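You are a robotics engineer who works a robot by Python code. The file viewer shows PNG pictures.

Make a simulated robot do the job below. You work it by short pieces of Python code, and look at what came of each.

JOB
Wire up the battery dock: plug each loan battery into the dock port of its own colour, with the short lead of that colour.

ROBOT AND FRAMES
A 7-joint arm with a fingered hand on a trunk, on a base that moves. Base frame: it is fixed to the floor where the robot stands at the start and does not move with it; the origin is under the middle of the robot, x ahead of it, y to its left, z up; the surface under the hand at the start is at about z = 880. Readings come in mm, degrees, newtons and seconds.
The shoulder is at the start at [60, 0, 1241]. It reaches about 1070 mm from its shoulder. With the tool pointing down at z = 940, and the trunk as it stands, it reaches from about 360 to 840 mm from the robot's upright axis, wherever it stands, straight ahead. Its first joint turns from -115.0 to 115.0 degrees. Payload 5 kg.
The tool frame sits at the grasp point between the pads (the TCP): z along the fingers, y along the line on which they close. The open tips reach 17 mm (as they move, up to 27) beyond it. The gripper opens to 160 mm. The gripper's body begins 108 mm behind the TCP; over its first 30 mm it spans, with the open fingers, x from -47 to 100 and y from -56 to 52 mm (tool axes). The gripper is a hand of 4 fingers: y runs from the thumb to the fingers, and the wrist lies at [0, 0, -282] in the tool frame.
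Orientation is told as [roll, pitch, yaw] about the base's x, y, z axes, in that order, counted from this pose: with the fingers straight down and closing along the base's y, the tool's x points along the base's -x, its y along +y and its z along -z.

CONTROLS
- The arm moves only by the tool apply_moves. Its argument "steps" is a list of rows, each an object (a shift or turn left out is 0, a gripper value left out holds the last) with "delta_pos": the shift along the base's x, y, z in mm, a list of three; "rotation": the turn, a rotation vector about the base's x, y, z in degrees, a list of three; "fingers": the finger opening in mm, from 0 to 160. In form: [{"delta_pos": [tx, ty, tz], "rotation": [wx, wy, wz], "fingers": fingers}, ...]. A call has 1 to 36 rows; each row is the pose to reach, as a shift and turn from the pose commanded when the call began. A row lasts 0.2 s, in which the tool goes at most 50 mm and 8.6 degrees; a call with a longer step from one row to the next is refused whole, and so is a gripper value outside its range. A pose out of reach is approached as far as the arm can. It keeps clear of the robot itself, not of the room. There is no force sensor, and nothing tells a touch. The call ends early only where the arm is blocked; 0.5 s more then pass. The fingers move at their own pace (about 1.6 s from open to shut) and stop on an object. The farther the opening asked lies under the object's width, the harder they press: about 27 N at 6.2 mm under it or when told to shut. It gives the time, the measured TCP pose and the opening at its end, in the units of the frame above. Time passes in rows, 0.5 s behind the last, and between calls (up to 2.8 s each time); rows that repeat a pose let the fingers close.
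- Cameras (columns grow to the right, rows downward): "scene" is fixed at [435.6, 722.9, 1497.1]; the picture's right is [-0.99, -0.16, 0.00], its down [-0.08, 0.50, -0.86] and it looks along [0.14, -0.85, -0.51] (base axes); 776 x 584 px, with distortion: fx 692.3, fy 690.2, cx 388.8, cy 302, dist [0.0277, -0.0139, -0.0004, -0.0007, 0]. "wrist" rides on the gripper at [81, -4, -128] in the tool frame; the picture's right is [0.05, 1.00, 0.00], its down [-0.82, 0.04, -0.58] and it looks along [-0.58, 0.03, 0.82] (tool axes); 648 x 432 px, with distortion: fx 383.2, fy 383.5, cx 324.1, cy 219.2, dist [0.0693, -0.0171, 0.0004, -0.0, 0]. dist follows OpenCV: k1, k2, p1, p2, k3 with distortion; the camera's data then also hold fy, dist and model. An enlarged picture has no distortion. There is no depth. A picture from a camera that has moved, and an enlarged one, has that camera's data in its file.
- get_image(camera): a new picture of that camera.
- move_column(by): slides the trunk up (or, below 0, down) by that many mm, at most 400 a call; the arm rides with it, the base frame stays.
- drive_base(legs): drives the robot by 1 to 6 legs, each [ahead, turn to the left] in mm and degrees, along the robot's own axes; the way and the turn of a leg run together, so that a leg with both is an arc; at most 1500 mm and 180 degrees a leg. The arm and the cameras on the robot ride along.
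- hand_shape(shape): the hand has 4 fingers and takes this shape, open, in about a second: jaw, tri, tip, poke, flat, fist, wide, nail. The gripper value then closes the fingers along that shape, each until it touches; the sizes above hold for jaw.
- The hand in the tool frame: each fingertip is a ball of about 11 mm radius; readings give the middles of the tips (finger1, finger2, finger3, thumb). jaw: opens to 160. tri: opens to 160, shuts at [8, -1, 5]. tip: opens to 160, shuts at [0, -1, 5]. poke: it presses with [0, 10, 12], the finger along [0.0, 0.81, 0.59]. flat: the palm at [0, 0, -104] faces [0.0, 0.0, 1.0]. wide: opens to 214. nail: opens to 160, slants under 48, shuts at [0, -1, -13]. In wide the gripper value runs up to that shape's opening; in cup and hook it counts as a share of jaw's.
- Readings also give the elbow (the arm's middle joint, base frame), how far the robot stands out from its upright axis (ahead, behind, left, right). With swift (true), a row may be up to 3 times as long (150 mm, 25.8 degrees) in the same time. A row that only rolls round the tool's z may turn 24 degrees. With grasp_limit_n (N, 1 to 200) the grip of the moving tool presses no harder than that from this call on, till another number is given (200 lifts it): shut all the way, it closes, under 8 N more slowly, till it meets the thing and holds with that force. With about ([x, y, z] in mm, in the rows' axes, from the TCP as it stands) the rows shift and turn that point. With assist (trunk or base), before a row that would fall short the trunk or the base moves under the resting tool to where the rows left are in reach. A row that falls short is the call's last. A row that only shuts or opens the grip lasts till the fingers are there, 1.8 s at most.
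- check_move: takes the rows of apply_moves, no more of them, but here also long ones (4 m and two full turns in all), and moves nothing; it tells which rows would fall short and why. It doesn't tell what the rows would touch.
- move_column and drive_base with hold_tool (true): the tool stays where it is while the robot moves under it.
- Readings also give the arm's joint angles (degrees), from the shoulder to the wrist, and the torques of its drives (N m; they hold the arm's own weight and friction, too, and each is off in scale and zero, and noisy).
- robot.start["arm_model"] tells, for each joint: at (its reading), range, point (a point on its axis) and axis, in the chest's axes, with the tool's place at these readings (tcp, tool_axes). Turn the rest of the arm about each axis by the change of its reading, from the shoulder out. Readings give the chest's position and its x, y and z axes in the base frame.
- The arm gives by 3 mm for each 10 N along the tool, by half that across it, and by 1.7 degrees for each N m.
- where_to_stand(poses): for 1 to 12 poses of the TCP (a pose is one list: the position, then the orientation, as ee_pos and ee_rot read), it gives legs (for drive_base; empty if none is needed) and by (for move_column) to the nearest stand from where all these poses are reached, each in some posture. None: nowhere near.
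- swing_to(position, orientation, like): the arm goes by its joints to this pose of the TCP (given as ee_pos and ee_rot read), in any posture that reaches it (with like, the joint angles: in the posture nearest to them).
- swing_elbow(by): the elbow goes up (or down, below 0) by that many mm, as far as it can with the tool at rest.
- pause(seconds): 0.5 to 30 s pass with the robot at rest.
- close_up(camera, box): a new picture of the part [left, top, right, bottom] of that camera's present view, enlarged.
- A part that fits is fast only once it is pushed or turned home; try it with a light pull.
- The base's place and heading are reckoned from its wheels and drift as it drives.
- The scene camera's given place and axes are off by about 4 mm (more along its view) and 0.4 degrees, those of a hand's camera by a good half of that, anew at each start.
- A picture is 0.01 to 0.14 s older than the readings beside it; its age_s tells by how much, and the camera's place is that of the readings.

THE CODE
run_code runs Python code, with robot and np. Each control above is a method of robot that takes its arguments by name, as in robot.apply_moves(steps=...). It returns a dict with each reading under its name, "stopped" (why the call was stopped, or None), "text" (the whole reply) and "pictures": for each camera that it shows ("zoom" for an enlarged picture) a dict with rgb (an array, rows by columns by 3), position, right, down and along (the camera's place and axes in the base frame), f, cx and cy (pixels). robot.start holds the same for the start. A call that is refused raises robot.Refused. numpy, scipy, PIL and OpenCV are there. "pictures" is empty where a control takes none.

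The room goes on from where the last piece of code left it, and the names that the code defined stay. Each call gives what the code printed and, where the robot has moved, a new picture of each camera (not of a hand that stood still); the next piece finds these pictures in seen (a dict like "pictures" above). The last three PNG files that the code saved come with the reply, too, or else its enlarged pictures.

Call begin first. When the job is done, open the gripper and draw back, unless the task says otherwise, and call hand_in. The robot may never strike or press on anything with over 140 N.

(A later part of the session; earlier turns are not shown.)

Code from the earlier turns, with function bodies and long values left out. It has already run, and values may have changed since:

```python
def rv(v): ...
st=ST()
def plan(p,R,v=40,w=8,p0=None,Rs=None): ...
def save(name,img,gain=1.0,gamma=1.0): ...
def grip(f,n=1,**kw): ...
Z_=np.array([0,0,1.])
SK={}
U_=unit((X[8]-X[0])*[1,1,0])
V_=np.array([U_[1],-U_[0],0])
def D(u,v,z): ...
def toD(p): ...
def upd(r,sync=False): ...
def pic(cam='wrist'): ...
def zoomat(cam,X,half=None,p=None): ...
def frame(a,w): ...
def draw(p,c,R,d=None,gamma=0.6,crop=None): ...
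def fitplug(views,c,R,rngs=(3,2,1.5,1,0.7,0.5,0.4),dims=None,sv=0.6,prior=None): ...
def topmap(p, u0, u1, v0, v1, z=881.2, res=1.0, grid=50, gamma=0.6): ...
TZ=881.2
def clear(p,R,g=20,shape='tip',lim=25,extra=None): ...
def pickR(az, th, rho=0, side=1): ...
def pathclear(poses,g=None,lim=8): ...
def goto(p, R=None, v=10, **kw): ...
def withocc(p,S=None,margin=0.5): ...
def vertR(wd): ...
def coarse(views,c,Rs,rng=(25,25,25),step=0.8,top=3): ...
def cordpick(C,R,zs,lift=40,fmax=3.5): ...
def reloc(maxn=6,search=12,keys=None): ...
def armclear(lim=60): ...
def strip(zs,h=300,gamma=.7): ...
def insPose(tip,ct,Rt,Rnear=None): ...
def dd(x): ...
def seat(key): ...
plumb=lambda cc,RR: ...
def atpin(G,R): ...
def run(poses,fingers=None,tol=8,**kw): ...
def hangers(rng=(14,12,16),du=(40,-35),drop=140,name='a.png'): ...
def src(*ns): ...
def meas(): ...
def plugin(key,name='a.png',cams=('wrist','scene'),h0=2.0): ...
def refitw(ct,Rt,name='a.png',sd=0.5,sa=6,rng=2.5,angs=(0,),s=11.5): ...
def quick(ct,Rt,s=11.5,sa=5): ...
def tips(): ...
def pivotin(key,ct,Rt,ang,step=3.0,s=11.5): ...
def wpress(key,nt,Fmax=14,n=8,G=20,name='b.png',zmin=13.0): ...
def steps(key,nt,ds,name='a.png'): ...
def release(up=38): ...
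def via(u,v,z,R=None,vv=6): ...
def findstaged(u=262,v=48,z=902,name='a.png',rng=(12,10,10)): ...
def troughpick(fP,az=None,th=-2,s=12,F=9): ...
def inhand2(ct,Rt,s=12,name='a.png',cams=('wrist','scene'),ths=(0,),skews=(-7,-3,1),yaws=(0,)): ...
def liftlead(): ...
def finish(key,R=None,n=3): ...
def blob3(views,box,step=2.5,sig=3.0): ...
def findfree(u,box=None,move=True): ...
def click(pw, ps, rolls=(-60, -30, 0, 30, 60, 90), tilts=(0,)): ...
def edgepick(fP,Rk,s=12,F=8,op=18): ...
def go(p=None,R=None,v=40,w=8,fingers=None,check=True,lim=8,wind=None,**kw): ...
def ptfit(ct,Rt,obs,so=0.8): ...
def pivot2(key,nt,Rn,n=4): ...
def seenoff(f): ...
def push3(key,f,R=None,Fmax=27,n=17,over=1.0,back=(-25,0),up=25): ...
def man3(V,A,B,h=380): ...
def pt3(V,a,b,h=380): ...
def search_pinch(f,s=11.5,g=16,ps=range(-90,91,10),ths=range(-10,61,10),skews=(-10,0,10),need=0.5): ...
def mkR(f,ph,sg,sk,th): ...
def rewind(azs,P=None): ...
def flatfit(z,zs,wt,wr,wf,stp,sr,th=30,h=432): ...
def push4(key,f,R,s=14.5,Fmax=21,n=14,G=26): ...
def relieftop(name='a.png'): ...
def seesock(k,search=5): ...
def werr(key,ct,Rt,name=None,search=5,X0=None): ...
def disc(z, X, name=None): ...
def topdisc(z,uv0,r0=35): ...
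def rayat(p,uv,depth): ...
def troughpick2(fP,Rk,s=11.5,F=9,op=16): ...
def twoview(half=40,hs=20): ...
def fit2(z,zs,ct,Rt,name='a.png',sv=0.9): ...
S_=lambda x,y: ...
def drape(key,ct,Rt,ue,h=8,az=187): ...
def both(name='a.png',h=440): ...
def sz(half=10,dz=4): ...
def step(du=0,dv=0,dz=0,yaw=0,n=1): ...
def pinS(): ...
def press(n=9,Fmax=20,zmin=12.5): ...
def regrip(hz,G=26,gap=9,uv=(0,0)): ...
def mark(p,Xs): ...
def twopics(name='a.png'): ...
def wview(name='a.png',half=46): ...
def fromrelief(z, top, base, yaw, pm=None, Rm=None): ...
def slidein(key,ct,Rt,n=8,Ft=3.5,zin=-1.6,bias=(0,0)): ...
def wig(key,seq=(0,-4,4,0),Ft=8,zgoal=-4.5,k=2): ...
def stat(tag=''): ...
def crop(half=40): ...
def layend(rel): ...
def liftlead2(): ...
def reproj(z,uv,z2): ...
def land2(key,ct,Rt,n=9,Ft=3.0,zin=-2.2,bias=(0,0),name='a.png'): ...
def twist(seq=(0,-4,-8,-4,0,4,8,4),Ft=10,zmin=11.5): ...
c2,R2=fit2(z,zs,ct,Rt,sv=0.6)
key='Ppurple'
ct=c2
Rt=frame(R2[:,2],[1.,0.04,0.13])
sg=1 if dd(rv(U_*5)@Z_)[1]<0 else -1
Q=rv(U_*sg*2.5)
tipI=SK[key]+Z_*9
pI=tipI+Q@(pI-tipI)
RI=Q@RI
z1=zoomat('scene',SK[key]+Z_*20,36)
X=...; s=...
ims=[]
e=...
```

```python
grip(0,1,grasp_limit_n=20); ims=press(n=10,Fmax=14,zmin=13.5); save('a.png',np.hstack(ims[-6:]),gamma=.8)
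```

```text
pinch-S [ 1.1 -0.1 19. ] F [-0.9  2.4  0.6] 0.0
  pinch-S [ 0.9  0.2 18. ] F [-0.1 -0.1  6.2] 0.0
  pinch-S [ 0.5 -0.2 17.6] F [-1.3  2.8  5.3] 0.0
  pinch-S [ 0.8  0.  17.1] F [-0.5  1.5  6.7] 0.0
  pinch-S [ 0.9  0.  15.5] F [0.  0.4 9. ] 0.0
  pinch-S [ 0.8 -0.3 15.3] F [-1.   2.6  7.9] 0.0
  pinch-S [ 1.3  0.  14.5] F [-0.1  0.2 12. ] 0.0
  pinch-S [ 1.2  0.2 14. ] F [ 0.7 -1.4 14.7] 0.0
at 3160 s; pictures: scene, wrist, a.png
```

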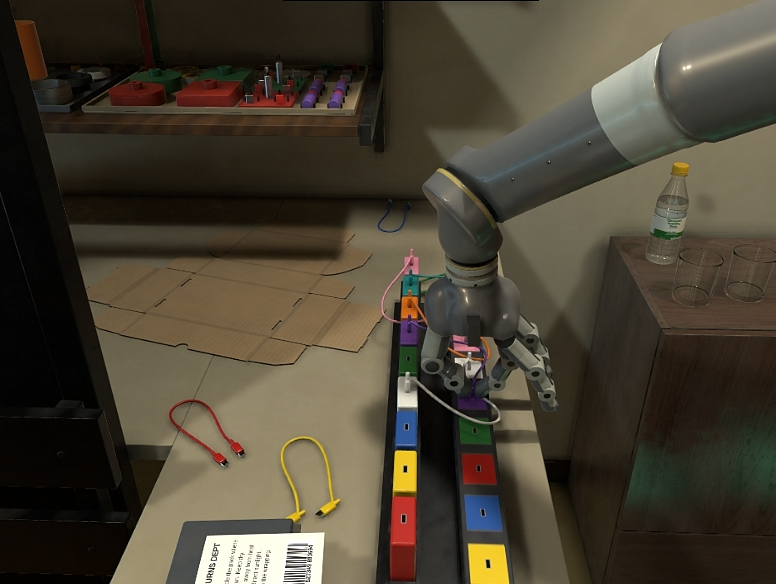

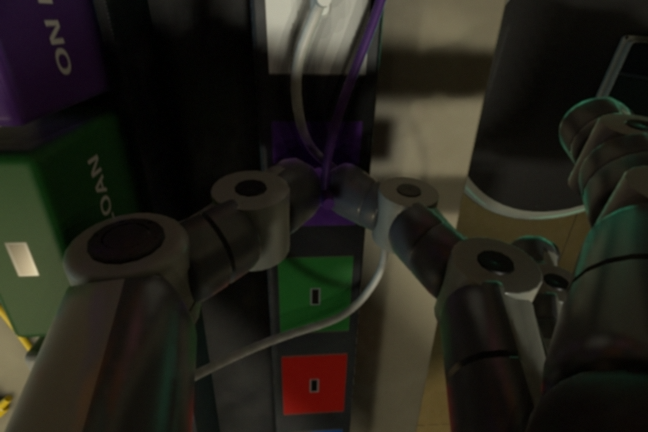

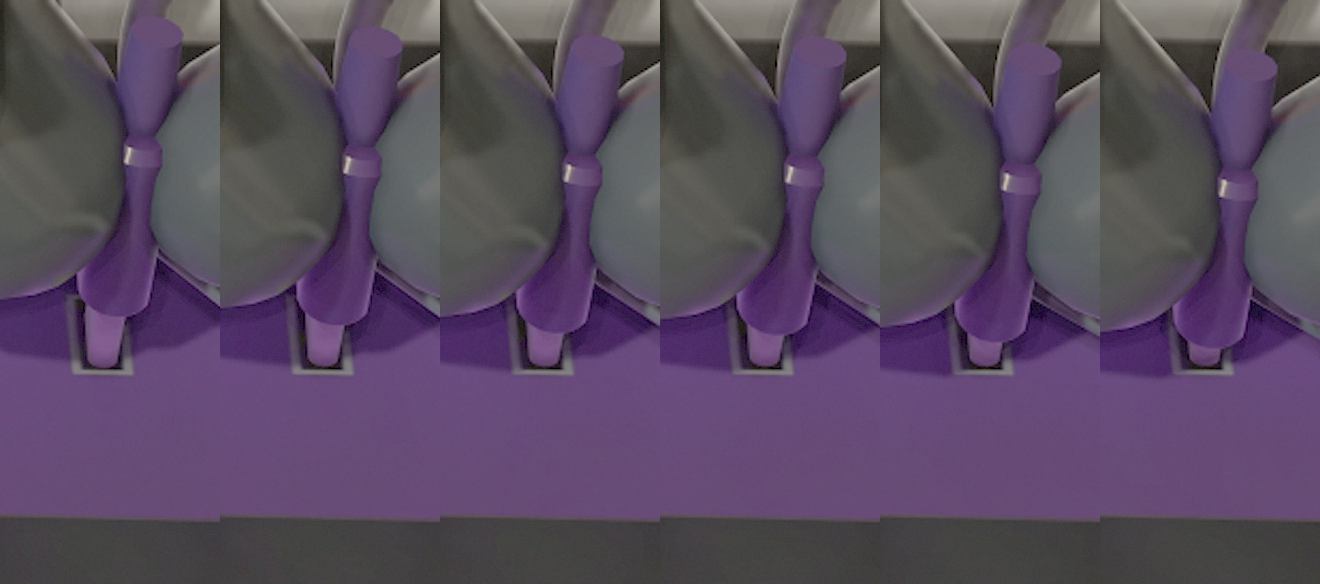

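```python
im=regrip(21.5,uv=(0.3,0.0),G=27,gap=7); ims=press(n=16,Fmax=24,zmin=14); save('a.png',np.hstack([im]+ims[-9::2]),gamma=.8)
```

```text
regrip at [ 0.5  0.5 21.7]
  pinch-S [ 0.6  0.4 21.5] F [-0.6  0.6  1.9] 0.8
  pinch-S [ 0.   1.  20.7] F [-0.9 -0.4  5.7] 1.2
  pinch-S [ 0.3  0.  20.7] F [-1.1  0.9  6.1] 1.2
  pinch-S [ 0.2  0.1 20.3] F [ 0.3 -1.3 10.9] 1.3
  pinch-S [-1.6  0.9 19.5] F [-1.1  0.4  7.4] 1.3
  pinch-S [-0.6  0.1 18.1] F [-1.3  1.2  8.4] 1.3
  pinch-S [-0.7  0.5 17.8] F [ 0.2 -0.9 12.9] 1.4
  pinch-S [-0.8  0.5 17.8] F [ 0.3 -1.2 15.4] 1.4
  pinch-S [-0.9  0.7 17.6] F [ 0.4 -1.4 17.6] 1.3
  pinch-S [-0.9  0.8 17.4] F [ 0.1 -1.1 18.2] 1.4
  pinch-S [ 0.2  0.8 16.8] F [-0.6  1.1 20.9] 1.8
  pinch-S [ 0.2  1.3 16.5] F [ 0.9 -1.4 26.1] 2.2
at 3171 s; pictures: scene, wrist, a.png
```

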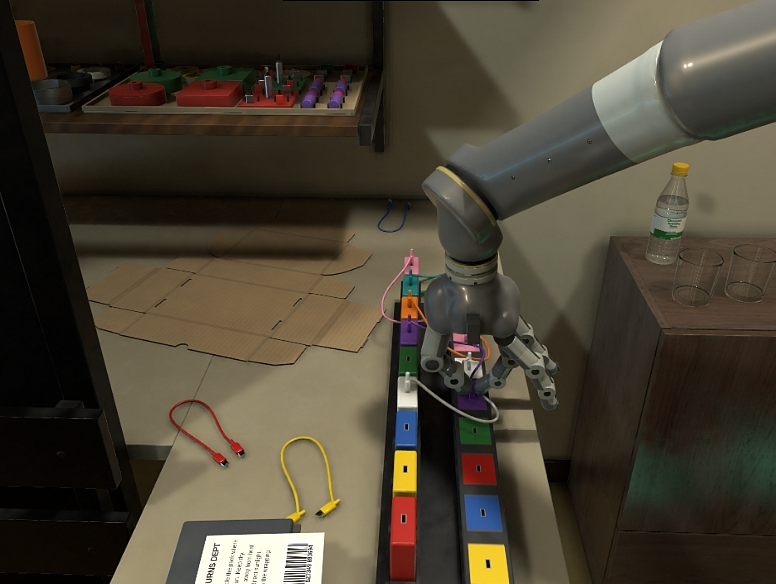

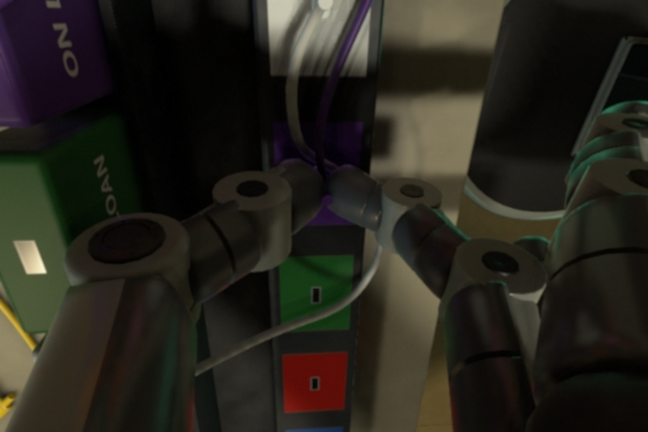

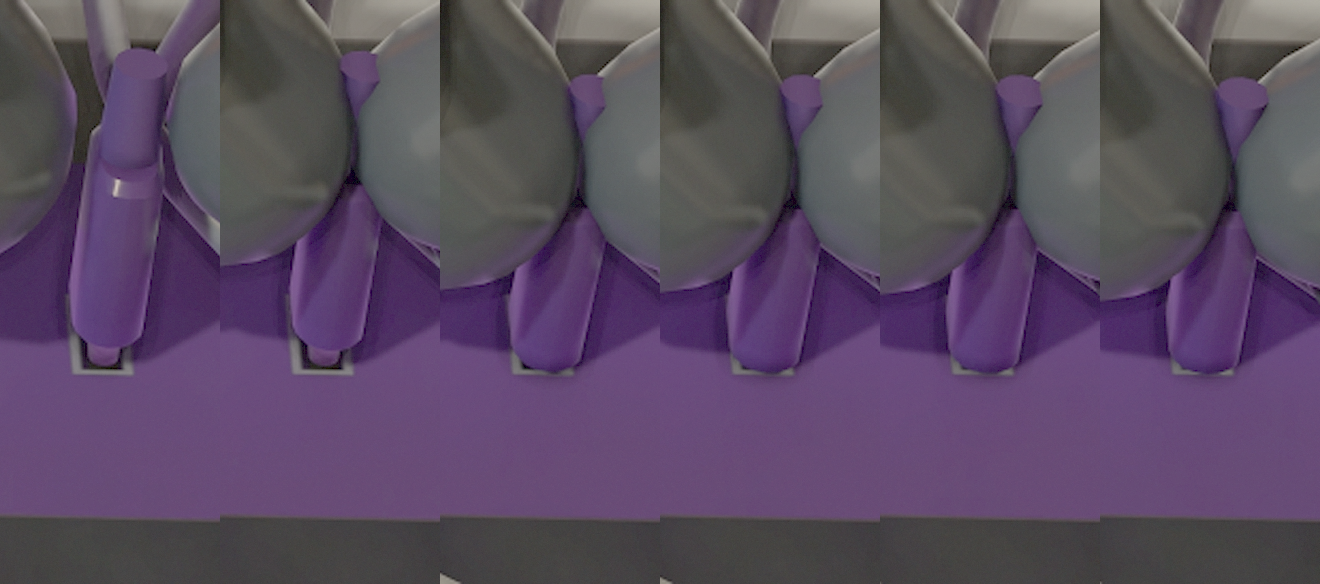

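```python
def letgo(du=10,up=55):
    e=meas()[0]-st.p; run([(st.p+Z_*min(max(e[2],0),10),st.R)],tol=20); grip(13,1)
    run(plan(st.p+U_*du+Z_*22,st.R,v=5),tol=20); st.z1=pic('wrist'); run(plan(st.p+U_*du+Z_*(up-22),st.R,v=8),tol=20)
letgo(); f=plugin(key); seat(key); save('b.png',zoomat('scene',D(-20,20,950),90)['rgb'],gamma=.7)
```

```text
Ppurple showing 0.2 lean u,v [ 0.6 -1.3] rear [ 0.31 -0.42 16.72] score 0.66
at 3176 s; pictures: scene, wrist, a.png, b.png
```

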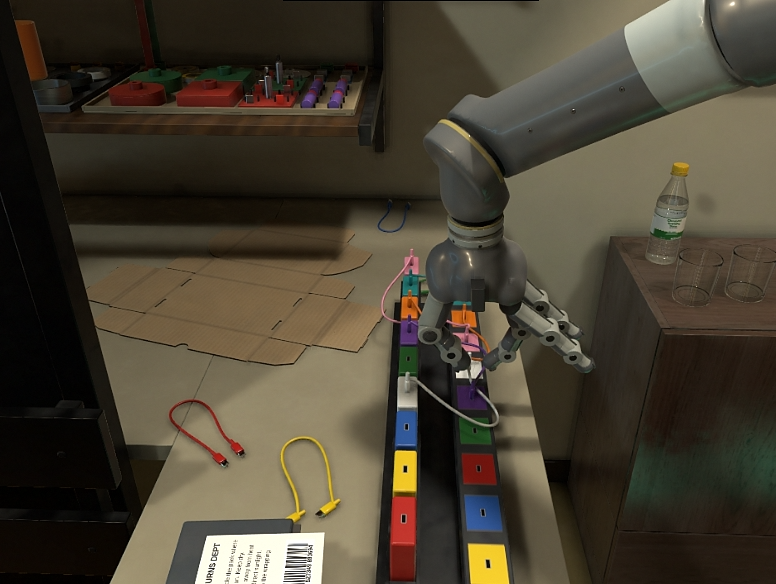

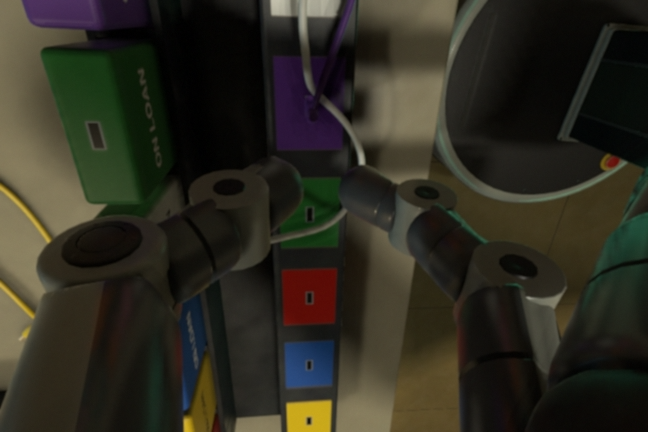

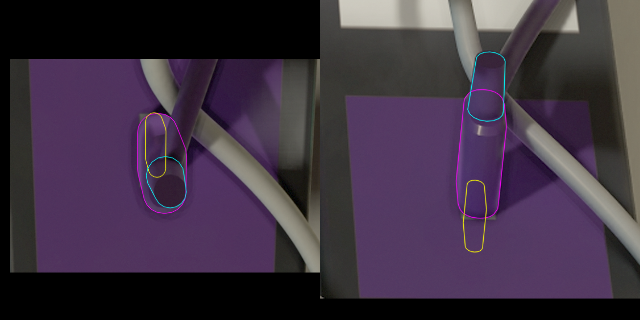

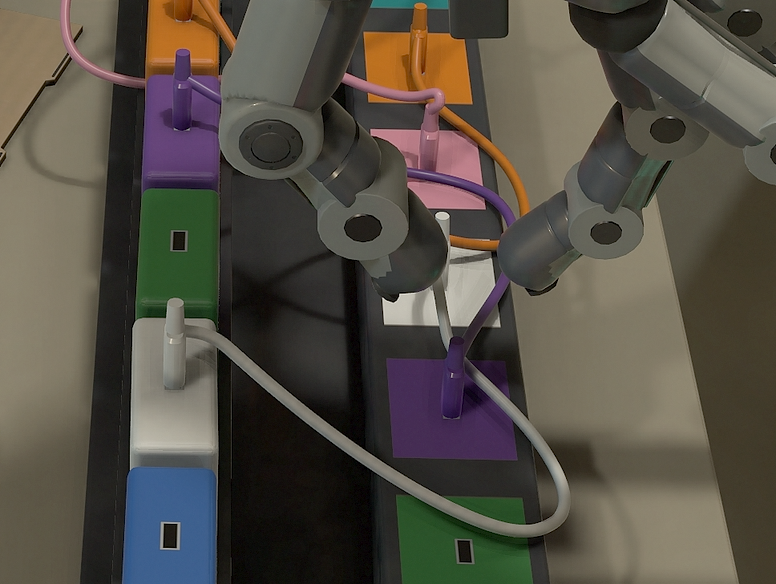

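```python
st.col='green'
rewind([277,7,97,160],P=D(-20,-40,1150)); upd(robot.hand_shape(shape='nail')); grip(30,2)
go(D(-340,-60,1130),pickR(160,0,0),v=25); armclear(); pw=pic('wrist'); save('a.png',topmap(pw,-500,-280,-110,130,z=883,res=0.4,grid=20))
```

```text
[-2.6, 22.0, -11.7, 106.1, -11.1, 61.2, -96.1] [  69.82 -363.55 1642.5 ]
clear [] elbow [ -75.94 -305.45 1559.3 ]
at 3193 s; pictures: scene, wrist, a.png
```

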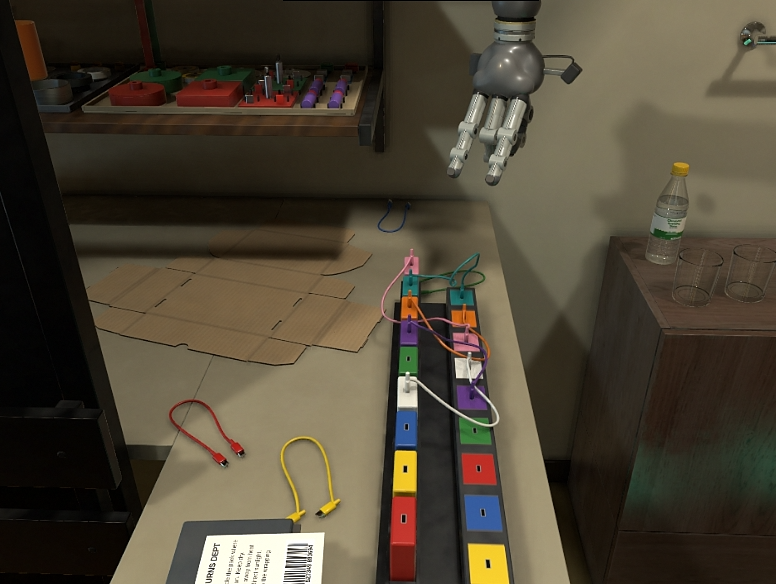

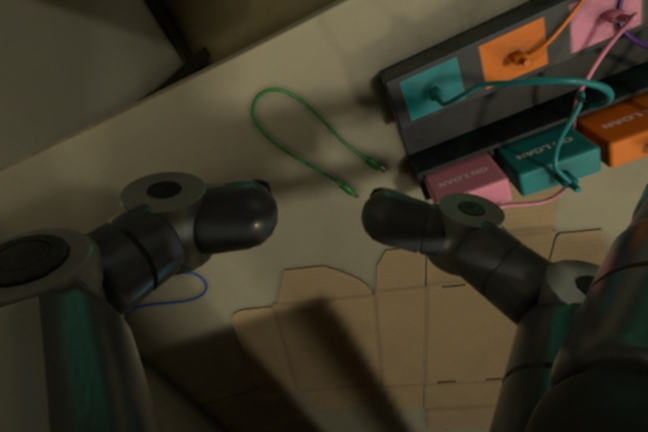

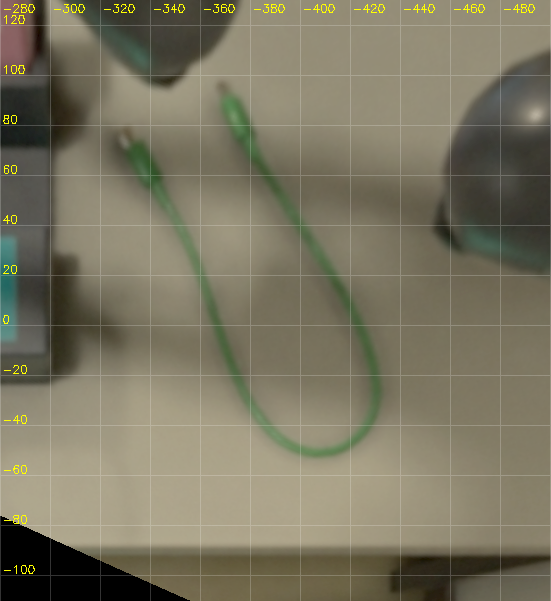

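```python
R=pickR(114,0,8); C=D(-416,-49.5,883)
go(C-R[:,2]*170,R,v=25,fingers=22); goto(C-R[:,2]*60,R,v=15); goto(C-R[:,2]*30,R,v=10,check=False); grip(16,1); armclear()
pz=zoomat('wrist',C,90); save('a.png',topmap(pz,-448,-383,-80,-15,z=883,res=0.14,grid=10))
```

```text
clear [(30.2, 'thumb', 'table'), (35.3, 'finger', 'table'), (45.2, 'outer', 'rack'), (48.4, 'outer', 'table'), (49.5, 'outer', 'dock')] elbow [-160.16 -265.81 1416.  ]
at 3199 s; pictures: scene, wrist, a.png
```

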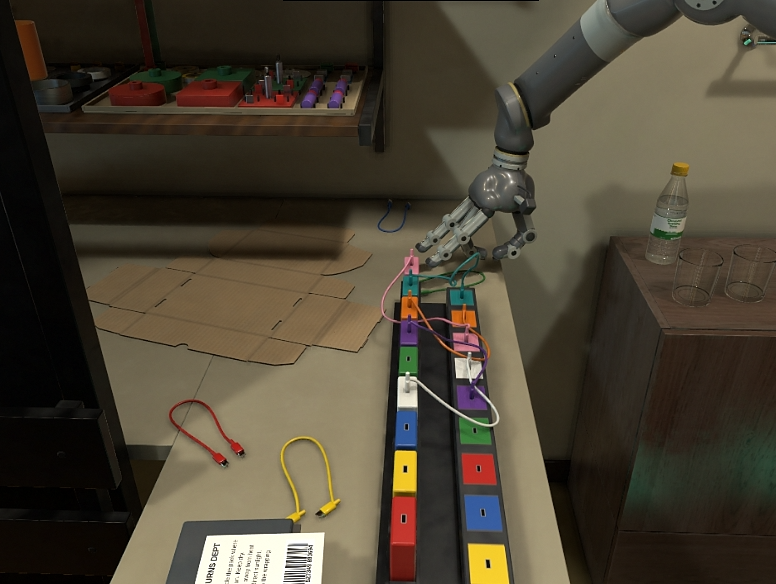

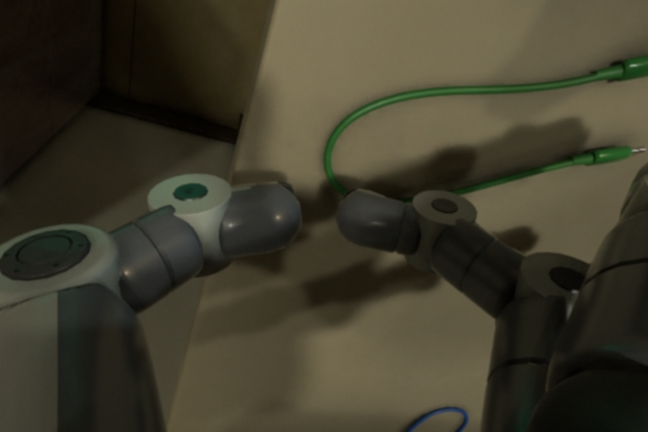

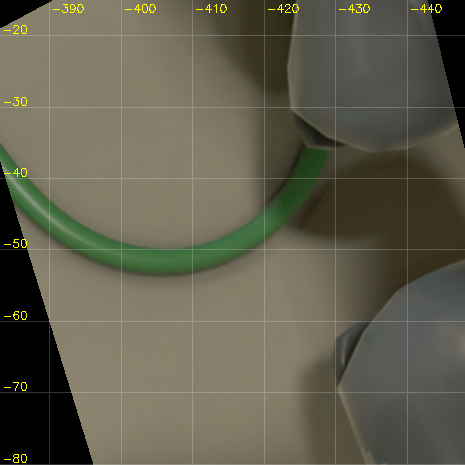

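```python
print(cordpick(D(-413,-50.4,883),R,TZ,lift=40,fmax=4))
go(D(-405,-30,975),v=10,check=False); go(D(-395,-15,1040),v=10); go(D(-385,-20,1100),v=12); go(D(-370,-40,1210),pickR(114,0,10),v=14); upd(robot.pause(seconds=1))
```

```text
touch True [0.02 1.17 0.16]
0.0 [[29.7, 120.0, -11.4], [-0.2, 6.7, -9.9], [-30.0, 123.0, -12.2], [0.5, -11.0, -12.5]]
cord above tips 1.0
1.0
at 3218 s; pictures: scene, wrist, h.png
```

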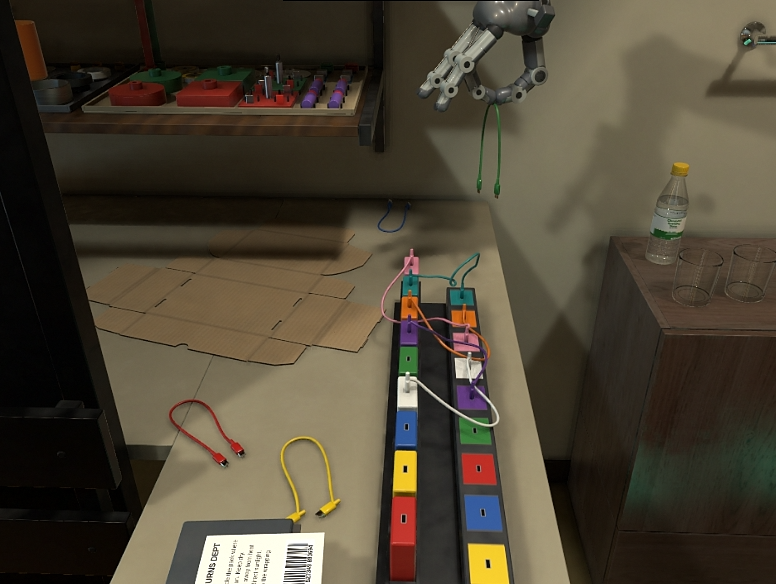

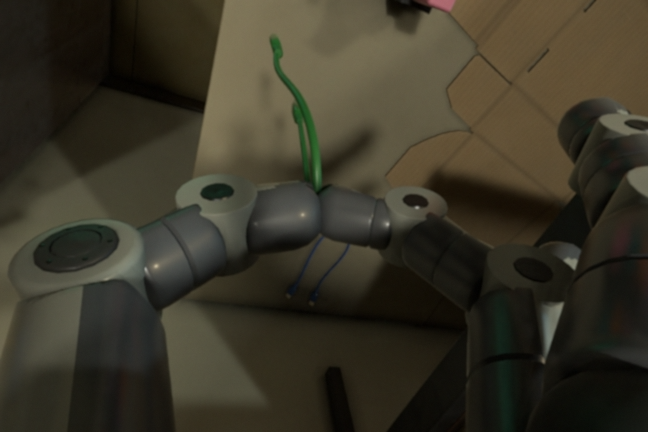

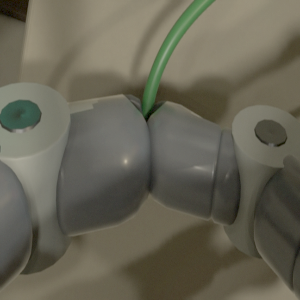

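```python
print(toD(meas()[0]),st.last['finger_gap'],st.last['shape'])
go(D(-120,-20,1215),pickR(120,0,12),v=18,w=5)
go(D(130,45,1195),pickR(125,0,15),v=18,w=5); upd(robot.pause(seconds=1.5)); reloc(); armclear()
```

```text
[-370.29  -38.47 1211.16] 0.0 nail
reloc ['Pgreen', 'Bblue'] [ 0.16 -0.1  -0.11  0.   -0.    0.11] res 0.0 ok True
clear [] elbow [ 108.43 -374.28 1643.1 ]
at 3228 s; pictures: scene, wrist, 7185_zoom.png, 7186_zoom.png
```

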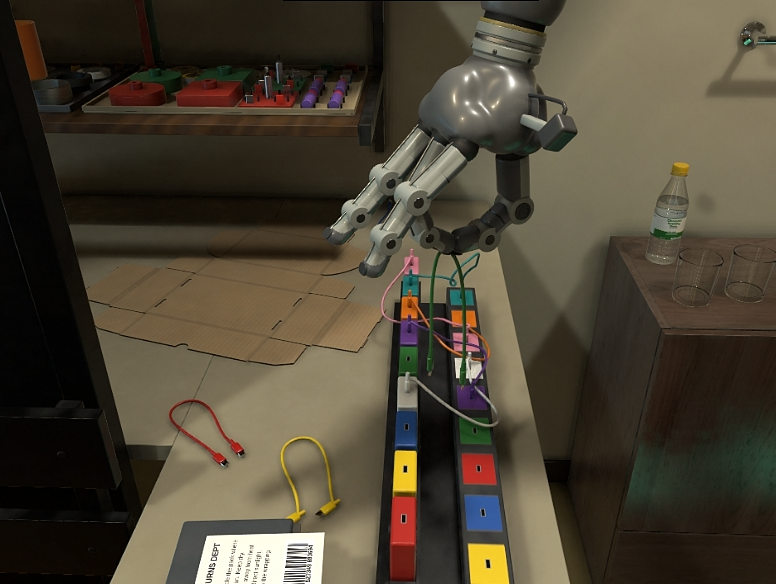

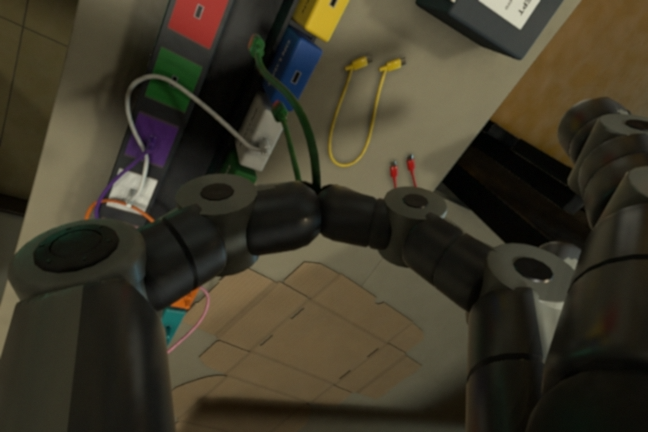

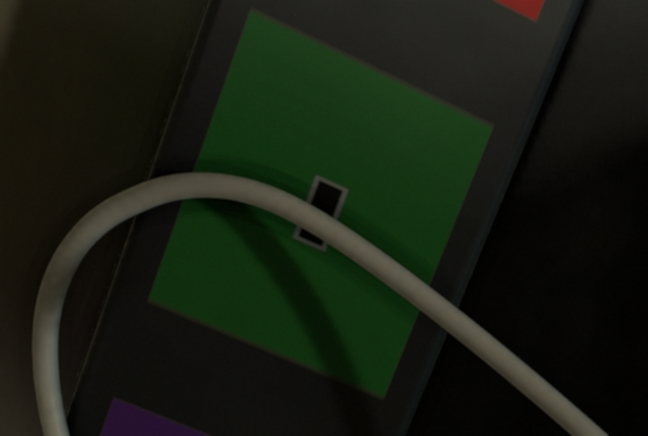

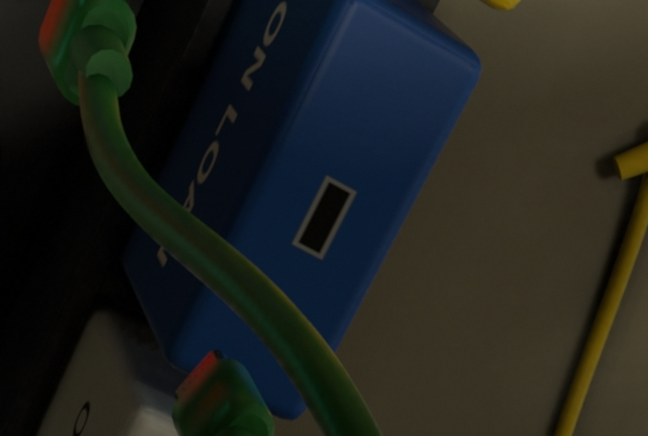

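```python
go(D(222,50,1180),pickR(97,0,20),v=14,w=5); upd(robot.pause(seconds=1)); go(D(222,50,1100),v=12); upd(robot.pause(seconds=2))
hs=hangers(du=(30,-20),drop=138,rng=(18,16,16))
```

```text
hanger rel [  30.42   -8.28 -135.23] w [-1.    0.02 -0.  ] score 0.75
hanger rel [ -10.46    6.   -140.22] w [ 0.96  0.28 -0.  ] score 0.72
at 3237 s; pictures: scene, wrist, a.png
```

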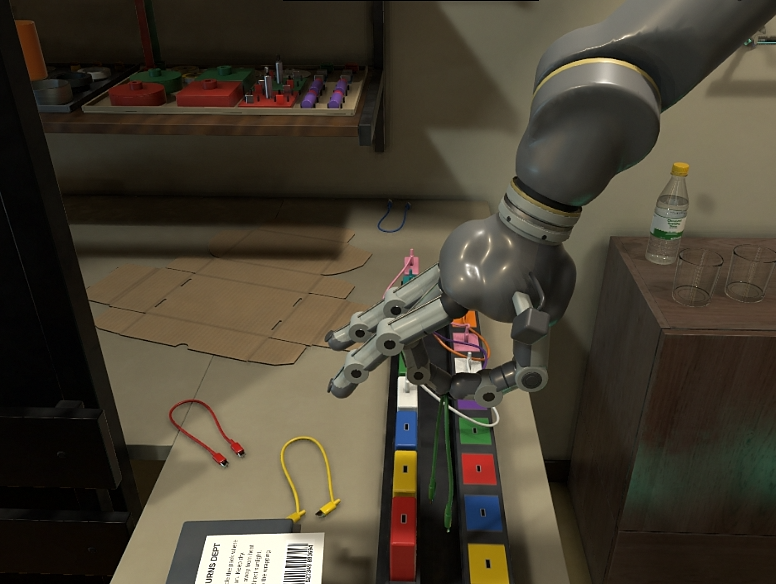

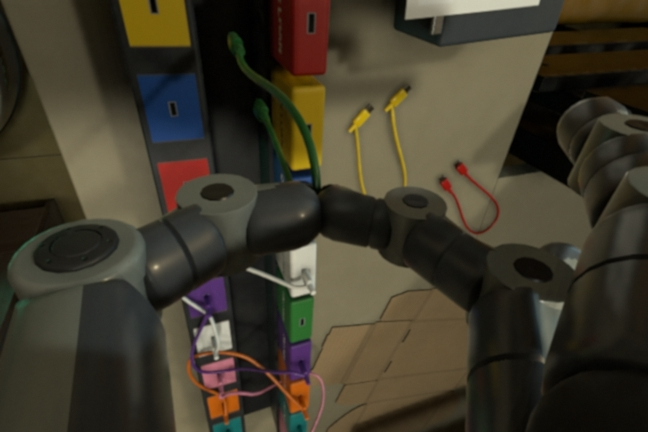

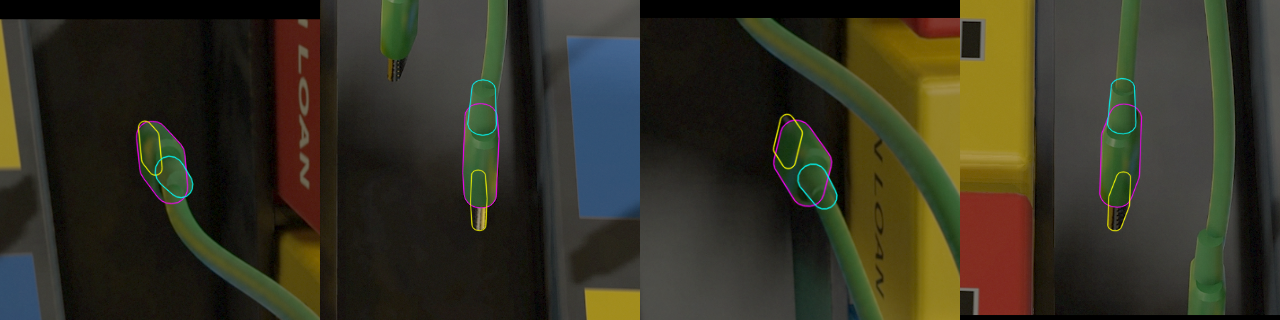

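```python
for u in (200,215,230,245,260,275):
    row=[]
    for az in (165,172,178,187,194,200,207):
        best=(-99,)
        for th in (0,-4,-8,-12):
            Rk=pickR(az,th,0); G=D(u,46,902+12.3); c=clear(atpin(G,Rk),Rk,15,'tip',15); m=(c[0][0],th,c[0][1],c[0][2]) if c else (15,th)
            if m[0]>best[0]: best=m
        row.append((az,)+best[:2])
    print(u,row)
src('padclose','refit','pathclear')
```

```text
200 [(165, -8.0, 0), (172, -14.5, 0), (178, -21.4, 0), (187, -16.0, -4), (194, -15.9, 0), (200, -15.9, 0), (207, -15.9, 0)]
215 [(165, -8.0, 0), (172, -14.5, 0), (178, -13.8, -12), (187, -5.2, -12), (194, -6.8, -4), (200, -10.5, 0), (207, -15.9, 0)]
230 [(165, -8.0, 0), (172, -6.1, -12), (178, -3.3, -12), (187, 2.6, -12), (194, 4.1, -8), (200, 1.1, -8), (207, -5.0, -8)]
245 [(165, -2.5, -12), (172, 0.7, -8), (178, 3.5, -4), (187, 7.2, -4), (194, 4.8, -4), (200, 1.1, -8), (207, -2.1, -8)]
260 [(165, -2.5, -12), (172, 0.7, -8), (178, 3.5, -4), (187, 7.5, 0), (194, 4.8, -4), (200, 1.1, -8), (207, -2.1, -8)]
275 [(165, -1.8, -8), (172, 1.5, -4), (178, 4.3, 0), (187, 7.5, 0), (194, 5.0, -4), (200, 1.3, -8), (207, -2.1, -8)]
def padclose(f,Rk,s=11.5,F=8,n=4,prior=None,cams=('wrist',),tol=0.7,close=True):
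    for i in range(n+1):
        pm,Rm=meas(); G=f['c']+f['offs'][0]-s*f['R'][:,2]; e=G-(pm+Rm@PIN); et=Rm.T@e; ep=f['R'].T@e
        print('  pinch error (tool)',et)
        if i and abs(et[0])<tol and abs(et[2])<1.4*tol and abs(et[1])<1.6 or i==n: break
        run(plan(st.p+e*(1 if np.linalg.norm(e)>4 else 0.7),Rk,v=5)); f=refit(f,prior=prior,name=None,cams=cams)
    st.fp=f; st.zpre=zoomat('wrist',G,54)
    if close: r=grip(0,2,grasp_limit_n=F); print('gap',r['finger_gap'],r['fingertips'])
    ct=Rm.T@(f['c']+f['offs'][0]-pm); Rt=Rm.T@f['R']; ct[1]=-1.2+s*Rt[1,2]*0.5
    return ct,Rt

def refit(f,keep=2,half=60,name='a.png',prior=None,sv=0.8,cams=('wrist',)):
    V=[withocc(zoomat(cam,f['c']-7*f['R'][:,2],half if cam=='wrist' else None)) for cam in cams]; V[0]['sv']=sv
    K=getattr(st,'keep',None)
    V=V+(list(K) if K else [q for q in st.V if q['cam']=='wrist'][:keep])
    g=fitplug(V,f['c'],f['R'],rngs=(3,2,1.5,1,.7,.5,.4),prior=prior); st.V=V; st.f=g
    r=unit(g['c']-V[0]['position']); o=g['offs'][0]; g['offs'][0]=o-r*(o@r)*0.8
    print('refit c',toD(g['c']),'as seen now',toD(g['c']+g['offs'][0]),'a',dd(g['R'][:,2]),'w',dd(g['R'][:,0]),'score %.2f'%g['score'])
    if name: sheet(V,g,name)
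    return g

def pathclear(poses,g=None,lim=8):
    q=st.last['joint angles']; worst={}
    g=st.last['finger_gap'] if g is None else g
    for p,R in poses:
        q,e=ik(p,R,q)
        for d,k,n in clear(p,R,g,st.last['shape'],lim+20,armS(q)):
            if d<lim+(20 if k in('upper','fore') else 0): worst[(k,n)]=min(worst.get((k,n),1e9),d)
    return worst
at 3237 s; pictures: none, as the robot has not moved
```

```python
go(D(219,40,1100),pickR(62,0,20),v=10,w=4); upd(robot.pause(seconds=2))
def hangers2(rels,rng=(10,10,8),name='a.png'):
    pm,Rm=meas(); out=[]; ims=[]
    for d in rels:
        c=pm+d[0]*U_+d[1]*V_+d[2]*Z_
        V=[withocc(zoomat('wrist',c+Z_*8,80)),withocc(zoomat('scene',c+Z_*8,50))]
        cs=coarse(V,c,[vertR(a) for a in range(0,180,30)],rng,step=1.0,top=2)
        f=max([fitplug(V,cc,R,rngs=(1.5,1,.7,.5),prior=plumb) for s,cc,R in cs],key=lambda f:f['score']); out.append(f)
        print('hanger rel',toD(f['c'])-toD(pm),'w',dd(f['R'][:,0]),'score %.2f'%f['score']); ims+=[draw(p,f['c']+o,f['R'],crop=30) for p,o in zip(V,f['offs'])]
    if name: save(name,np.hstack(ims))
    return out
hs=hangers2([(29.7,10.6,-135),(-12,-1,-140)]); armclear(); print(st.last['joint angles'])
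```

```text
hanger rel [  30.42   10.   -135.36] w [1.   0.02 0.01] score 0.72
hanger rel [ -15.04   -3.17 -146.47] w [ 0.96  0.29 -0.  ] score 0.70
clear [] elbow [ 269.64 -364.37 1588.  ]
[-56.4, 36.7, -40.4, 103.8, 1.0, 40.5, 35.6]
at 3243 s; pictures: scene, wrist, a.png
```

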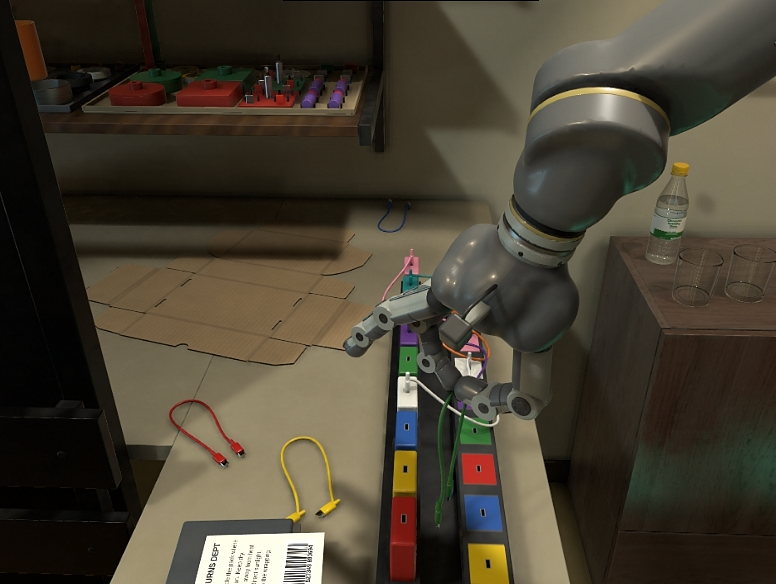

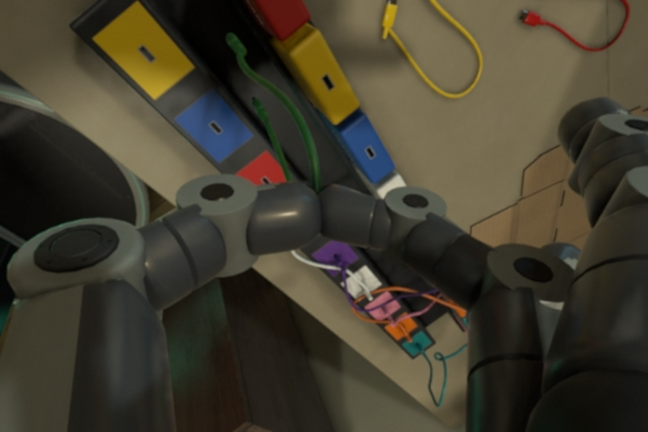

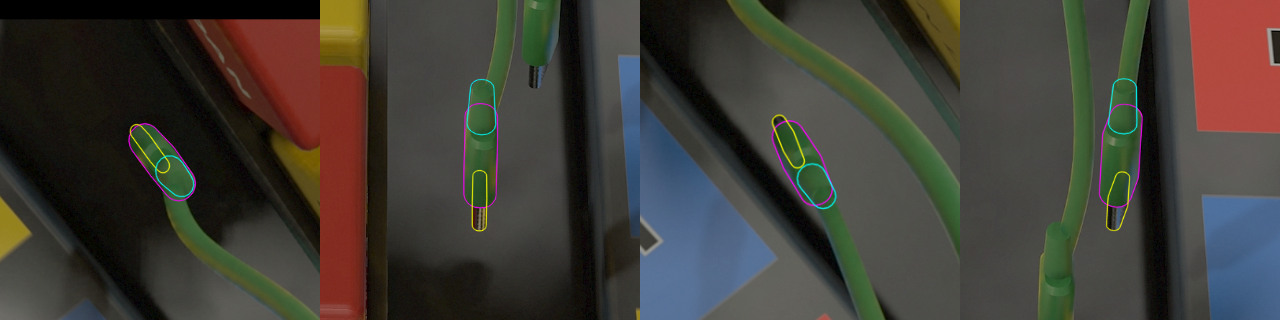

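```python
go(D(250,46,1100),pickR(97,0,20),v=10,w=4); upd(robot.pause(seconds=2))
hs=hangers2([(30.4,-8.3,-135),(-11,6,-141)],rng=(8,8,8),name='b.png')
rel=toD(hs[1]['c'])-toD(meas()[0]); print(rel)
```

```text
hanger rel [  30.37   -7.7  -135.21] w [1.   0.02 0.  ] score 0.73
hanger rel [ -10.86    6.14 -140.63] w [ 0.95  0.3  -0.  ] score 0.73
[ -10.86    6.14 -140.63]
at 3248 s; pictures: scene, wrist, b.png
```

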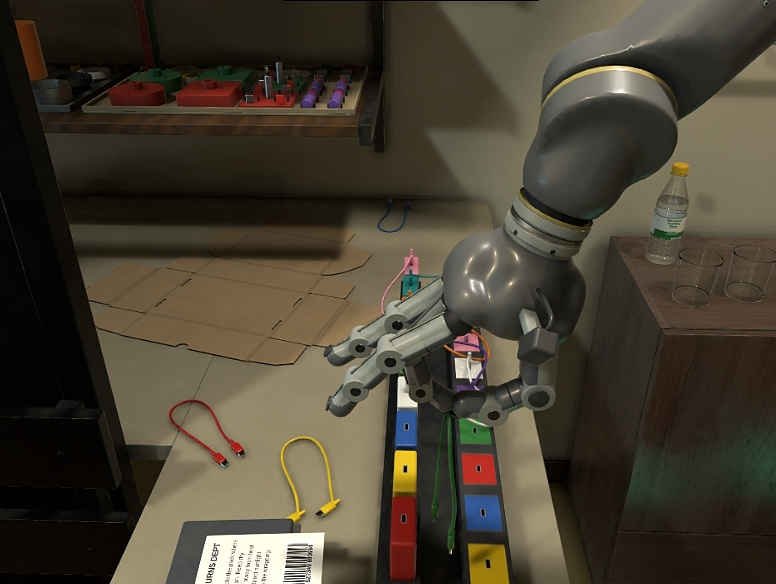

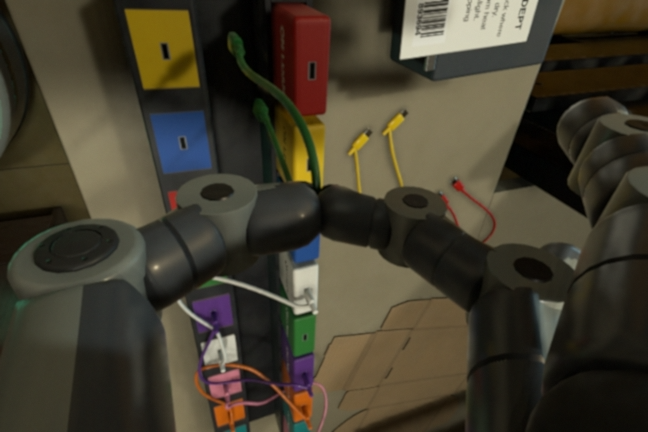

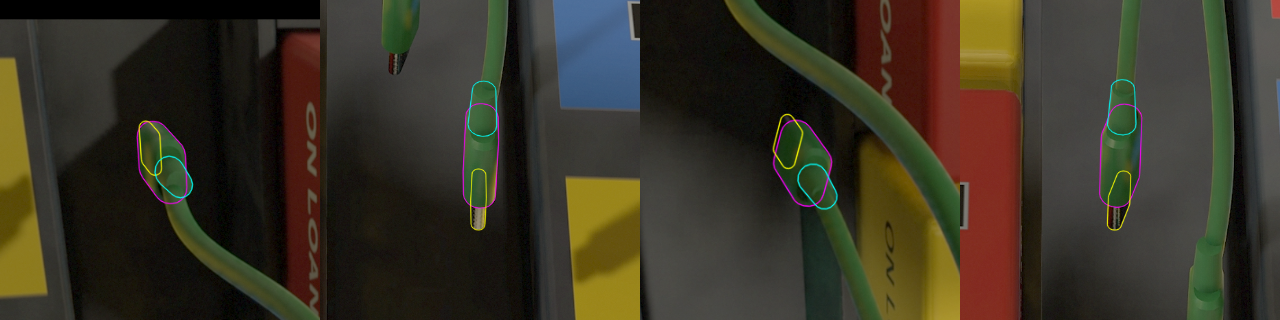

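```python
R_=pickR(97,0,20)
go(D(215,47,1100),R_,v=10); upd(robot.pause(seconds=1.5)); go(D(215,47,1050),v=10); upd(robot.pause(seconds=1))
pts=[(217,47,1036),(228,47,1026),(245,47,1015),(265,47,1004),(285,47,993),(305,47,980),(322,47,962)]
P=[];p0=st.p
for q in pts: P+=plan(D(*q),R_,v=7,p0=p0,Rs=R_); p0=D(*q)
print(pathclear(P,2,8))
```

```text
{}
at 3254 s; pictures: scene, wrist
```

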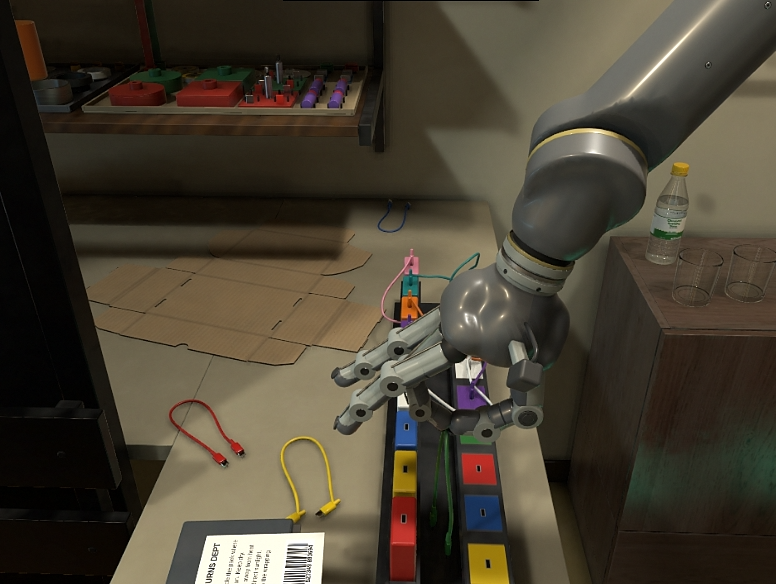

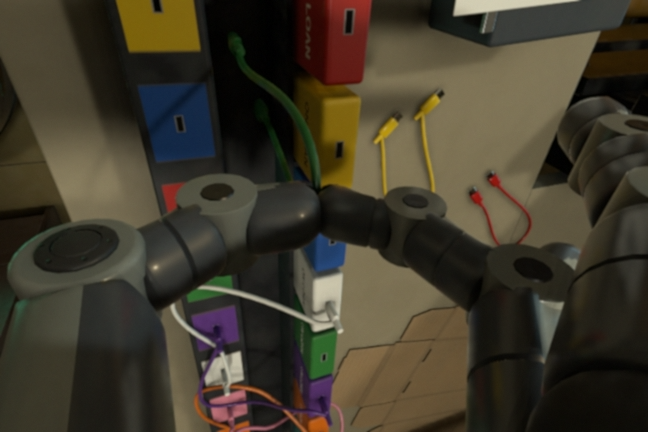

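```python
n1=len(P)*2//3
run(P[:n1]); z1=zoomat('scene',D(240,47,905),60); run(P[n1:]); z2=zoomat('scene',D(250,47,900),60); z3=zoomat('wrist',D(250,47,895),110)
save('a.png',strip([z1,z2,z3],380),gamma=.55); print(toD(meas()[0]))
```

```text
[320.86  47.41 962.13]
at 3260 s; pictures: scene, wrist, a.png
```

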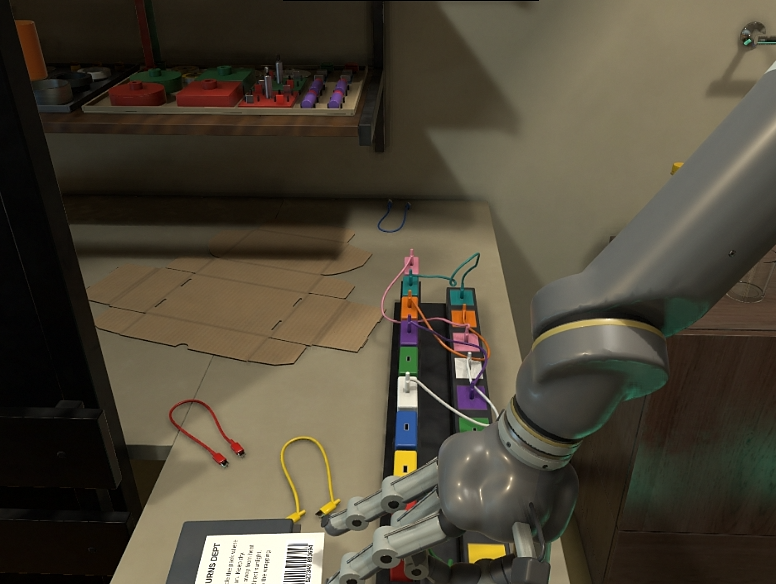

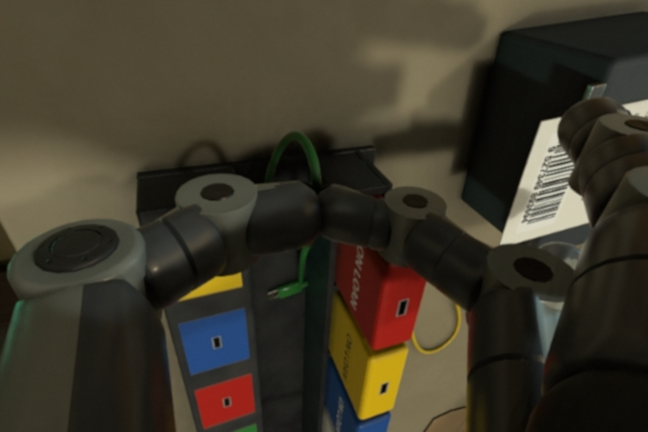

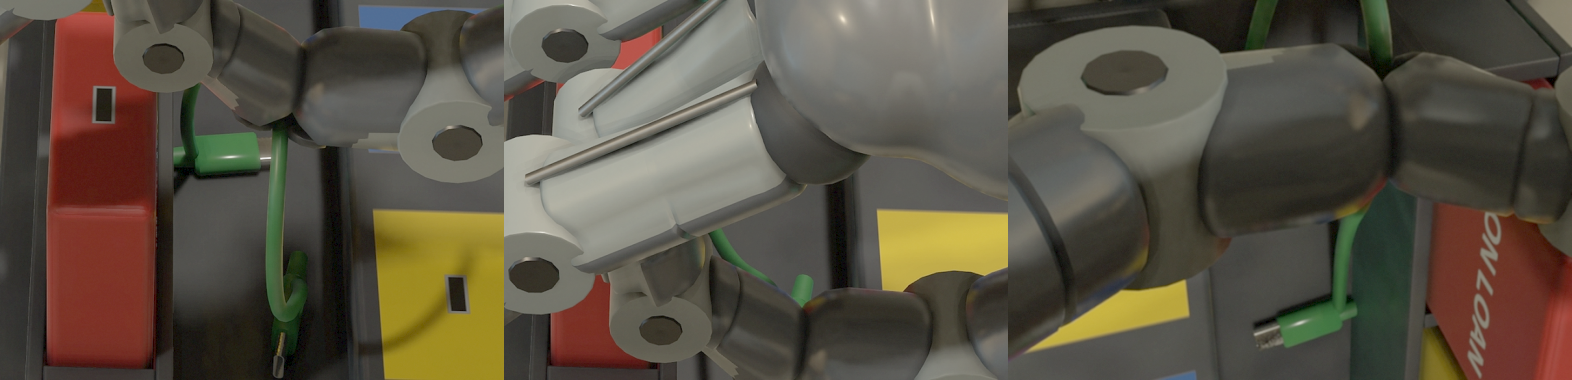

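```python
P=plan(D(362,45,964),R_,v=6); print(pathclear(P,2,8))
if not pathclear(P,2,8): run(P)
z3=zoomat('wrist',D(265,47,895),110); z2=zoomat('scene',D(250,47,900),60); save('a.png',strip([z2,z3],380),gamma=.55)
```

```text
{}
at 3262 s; pictures: scene, wrist, a.png
```

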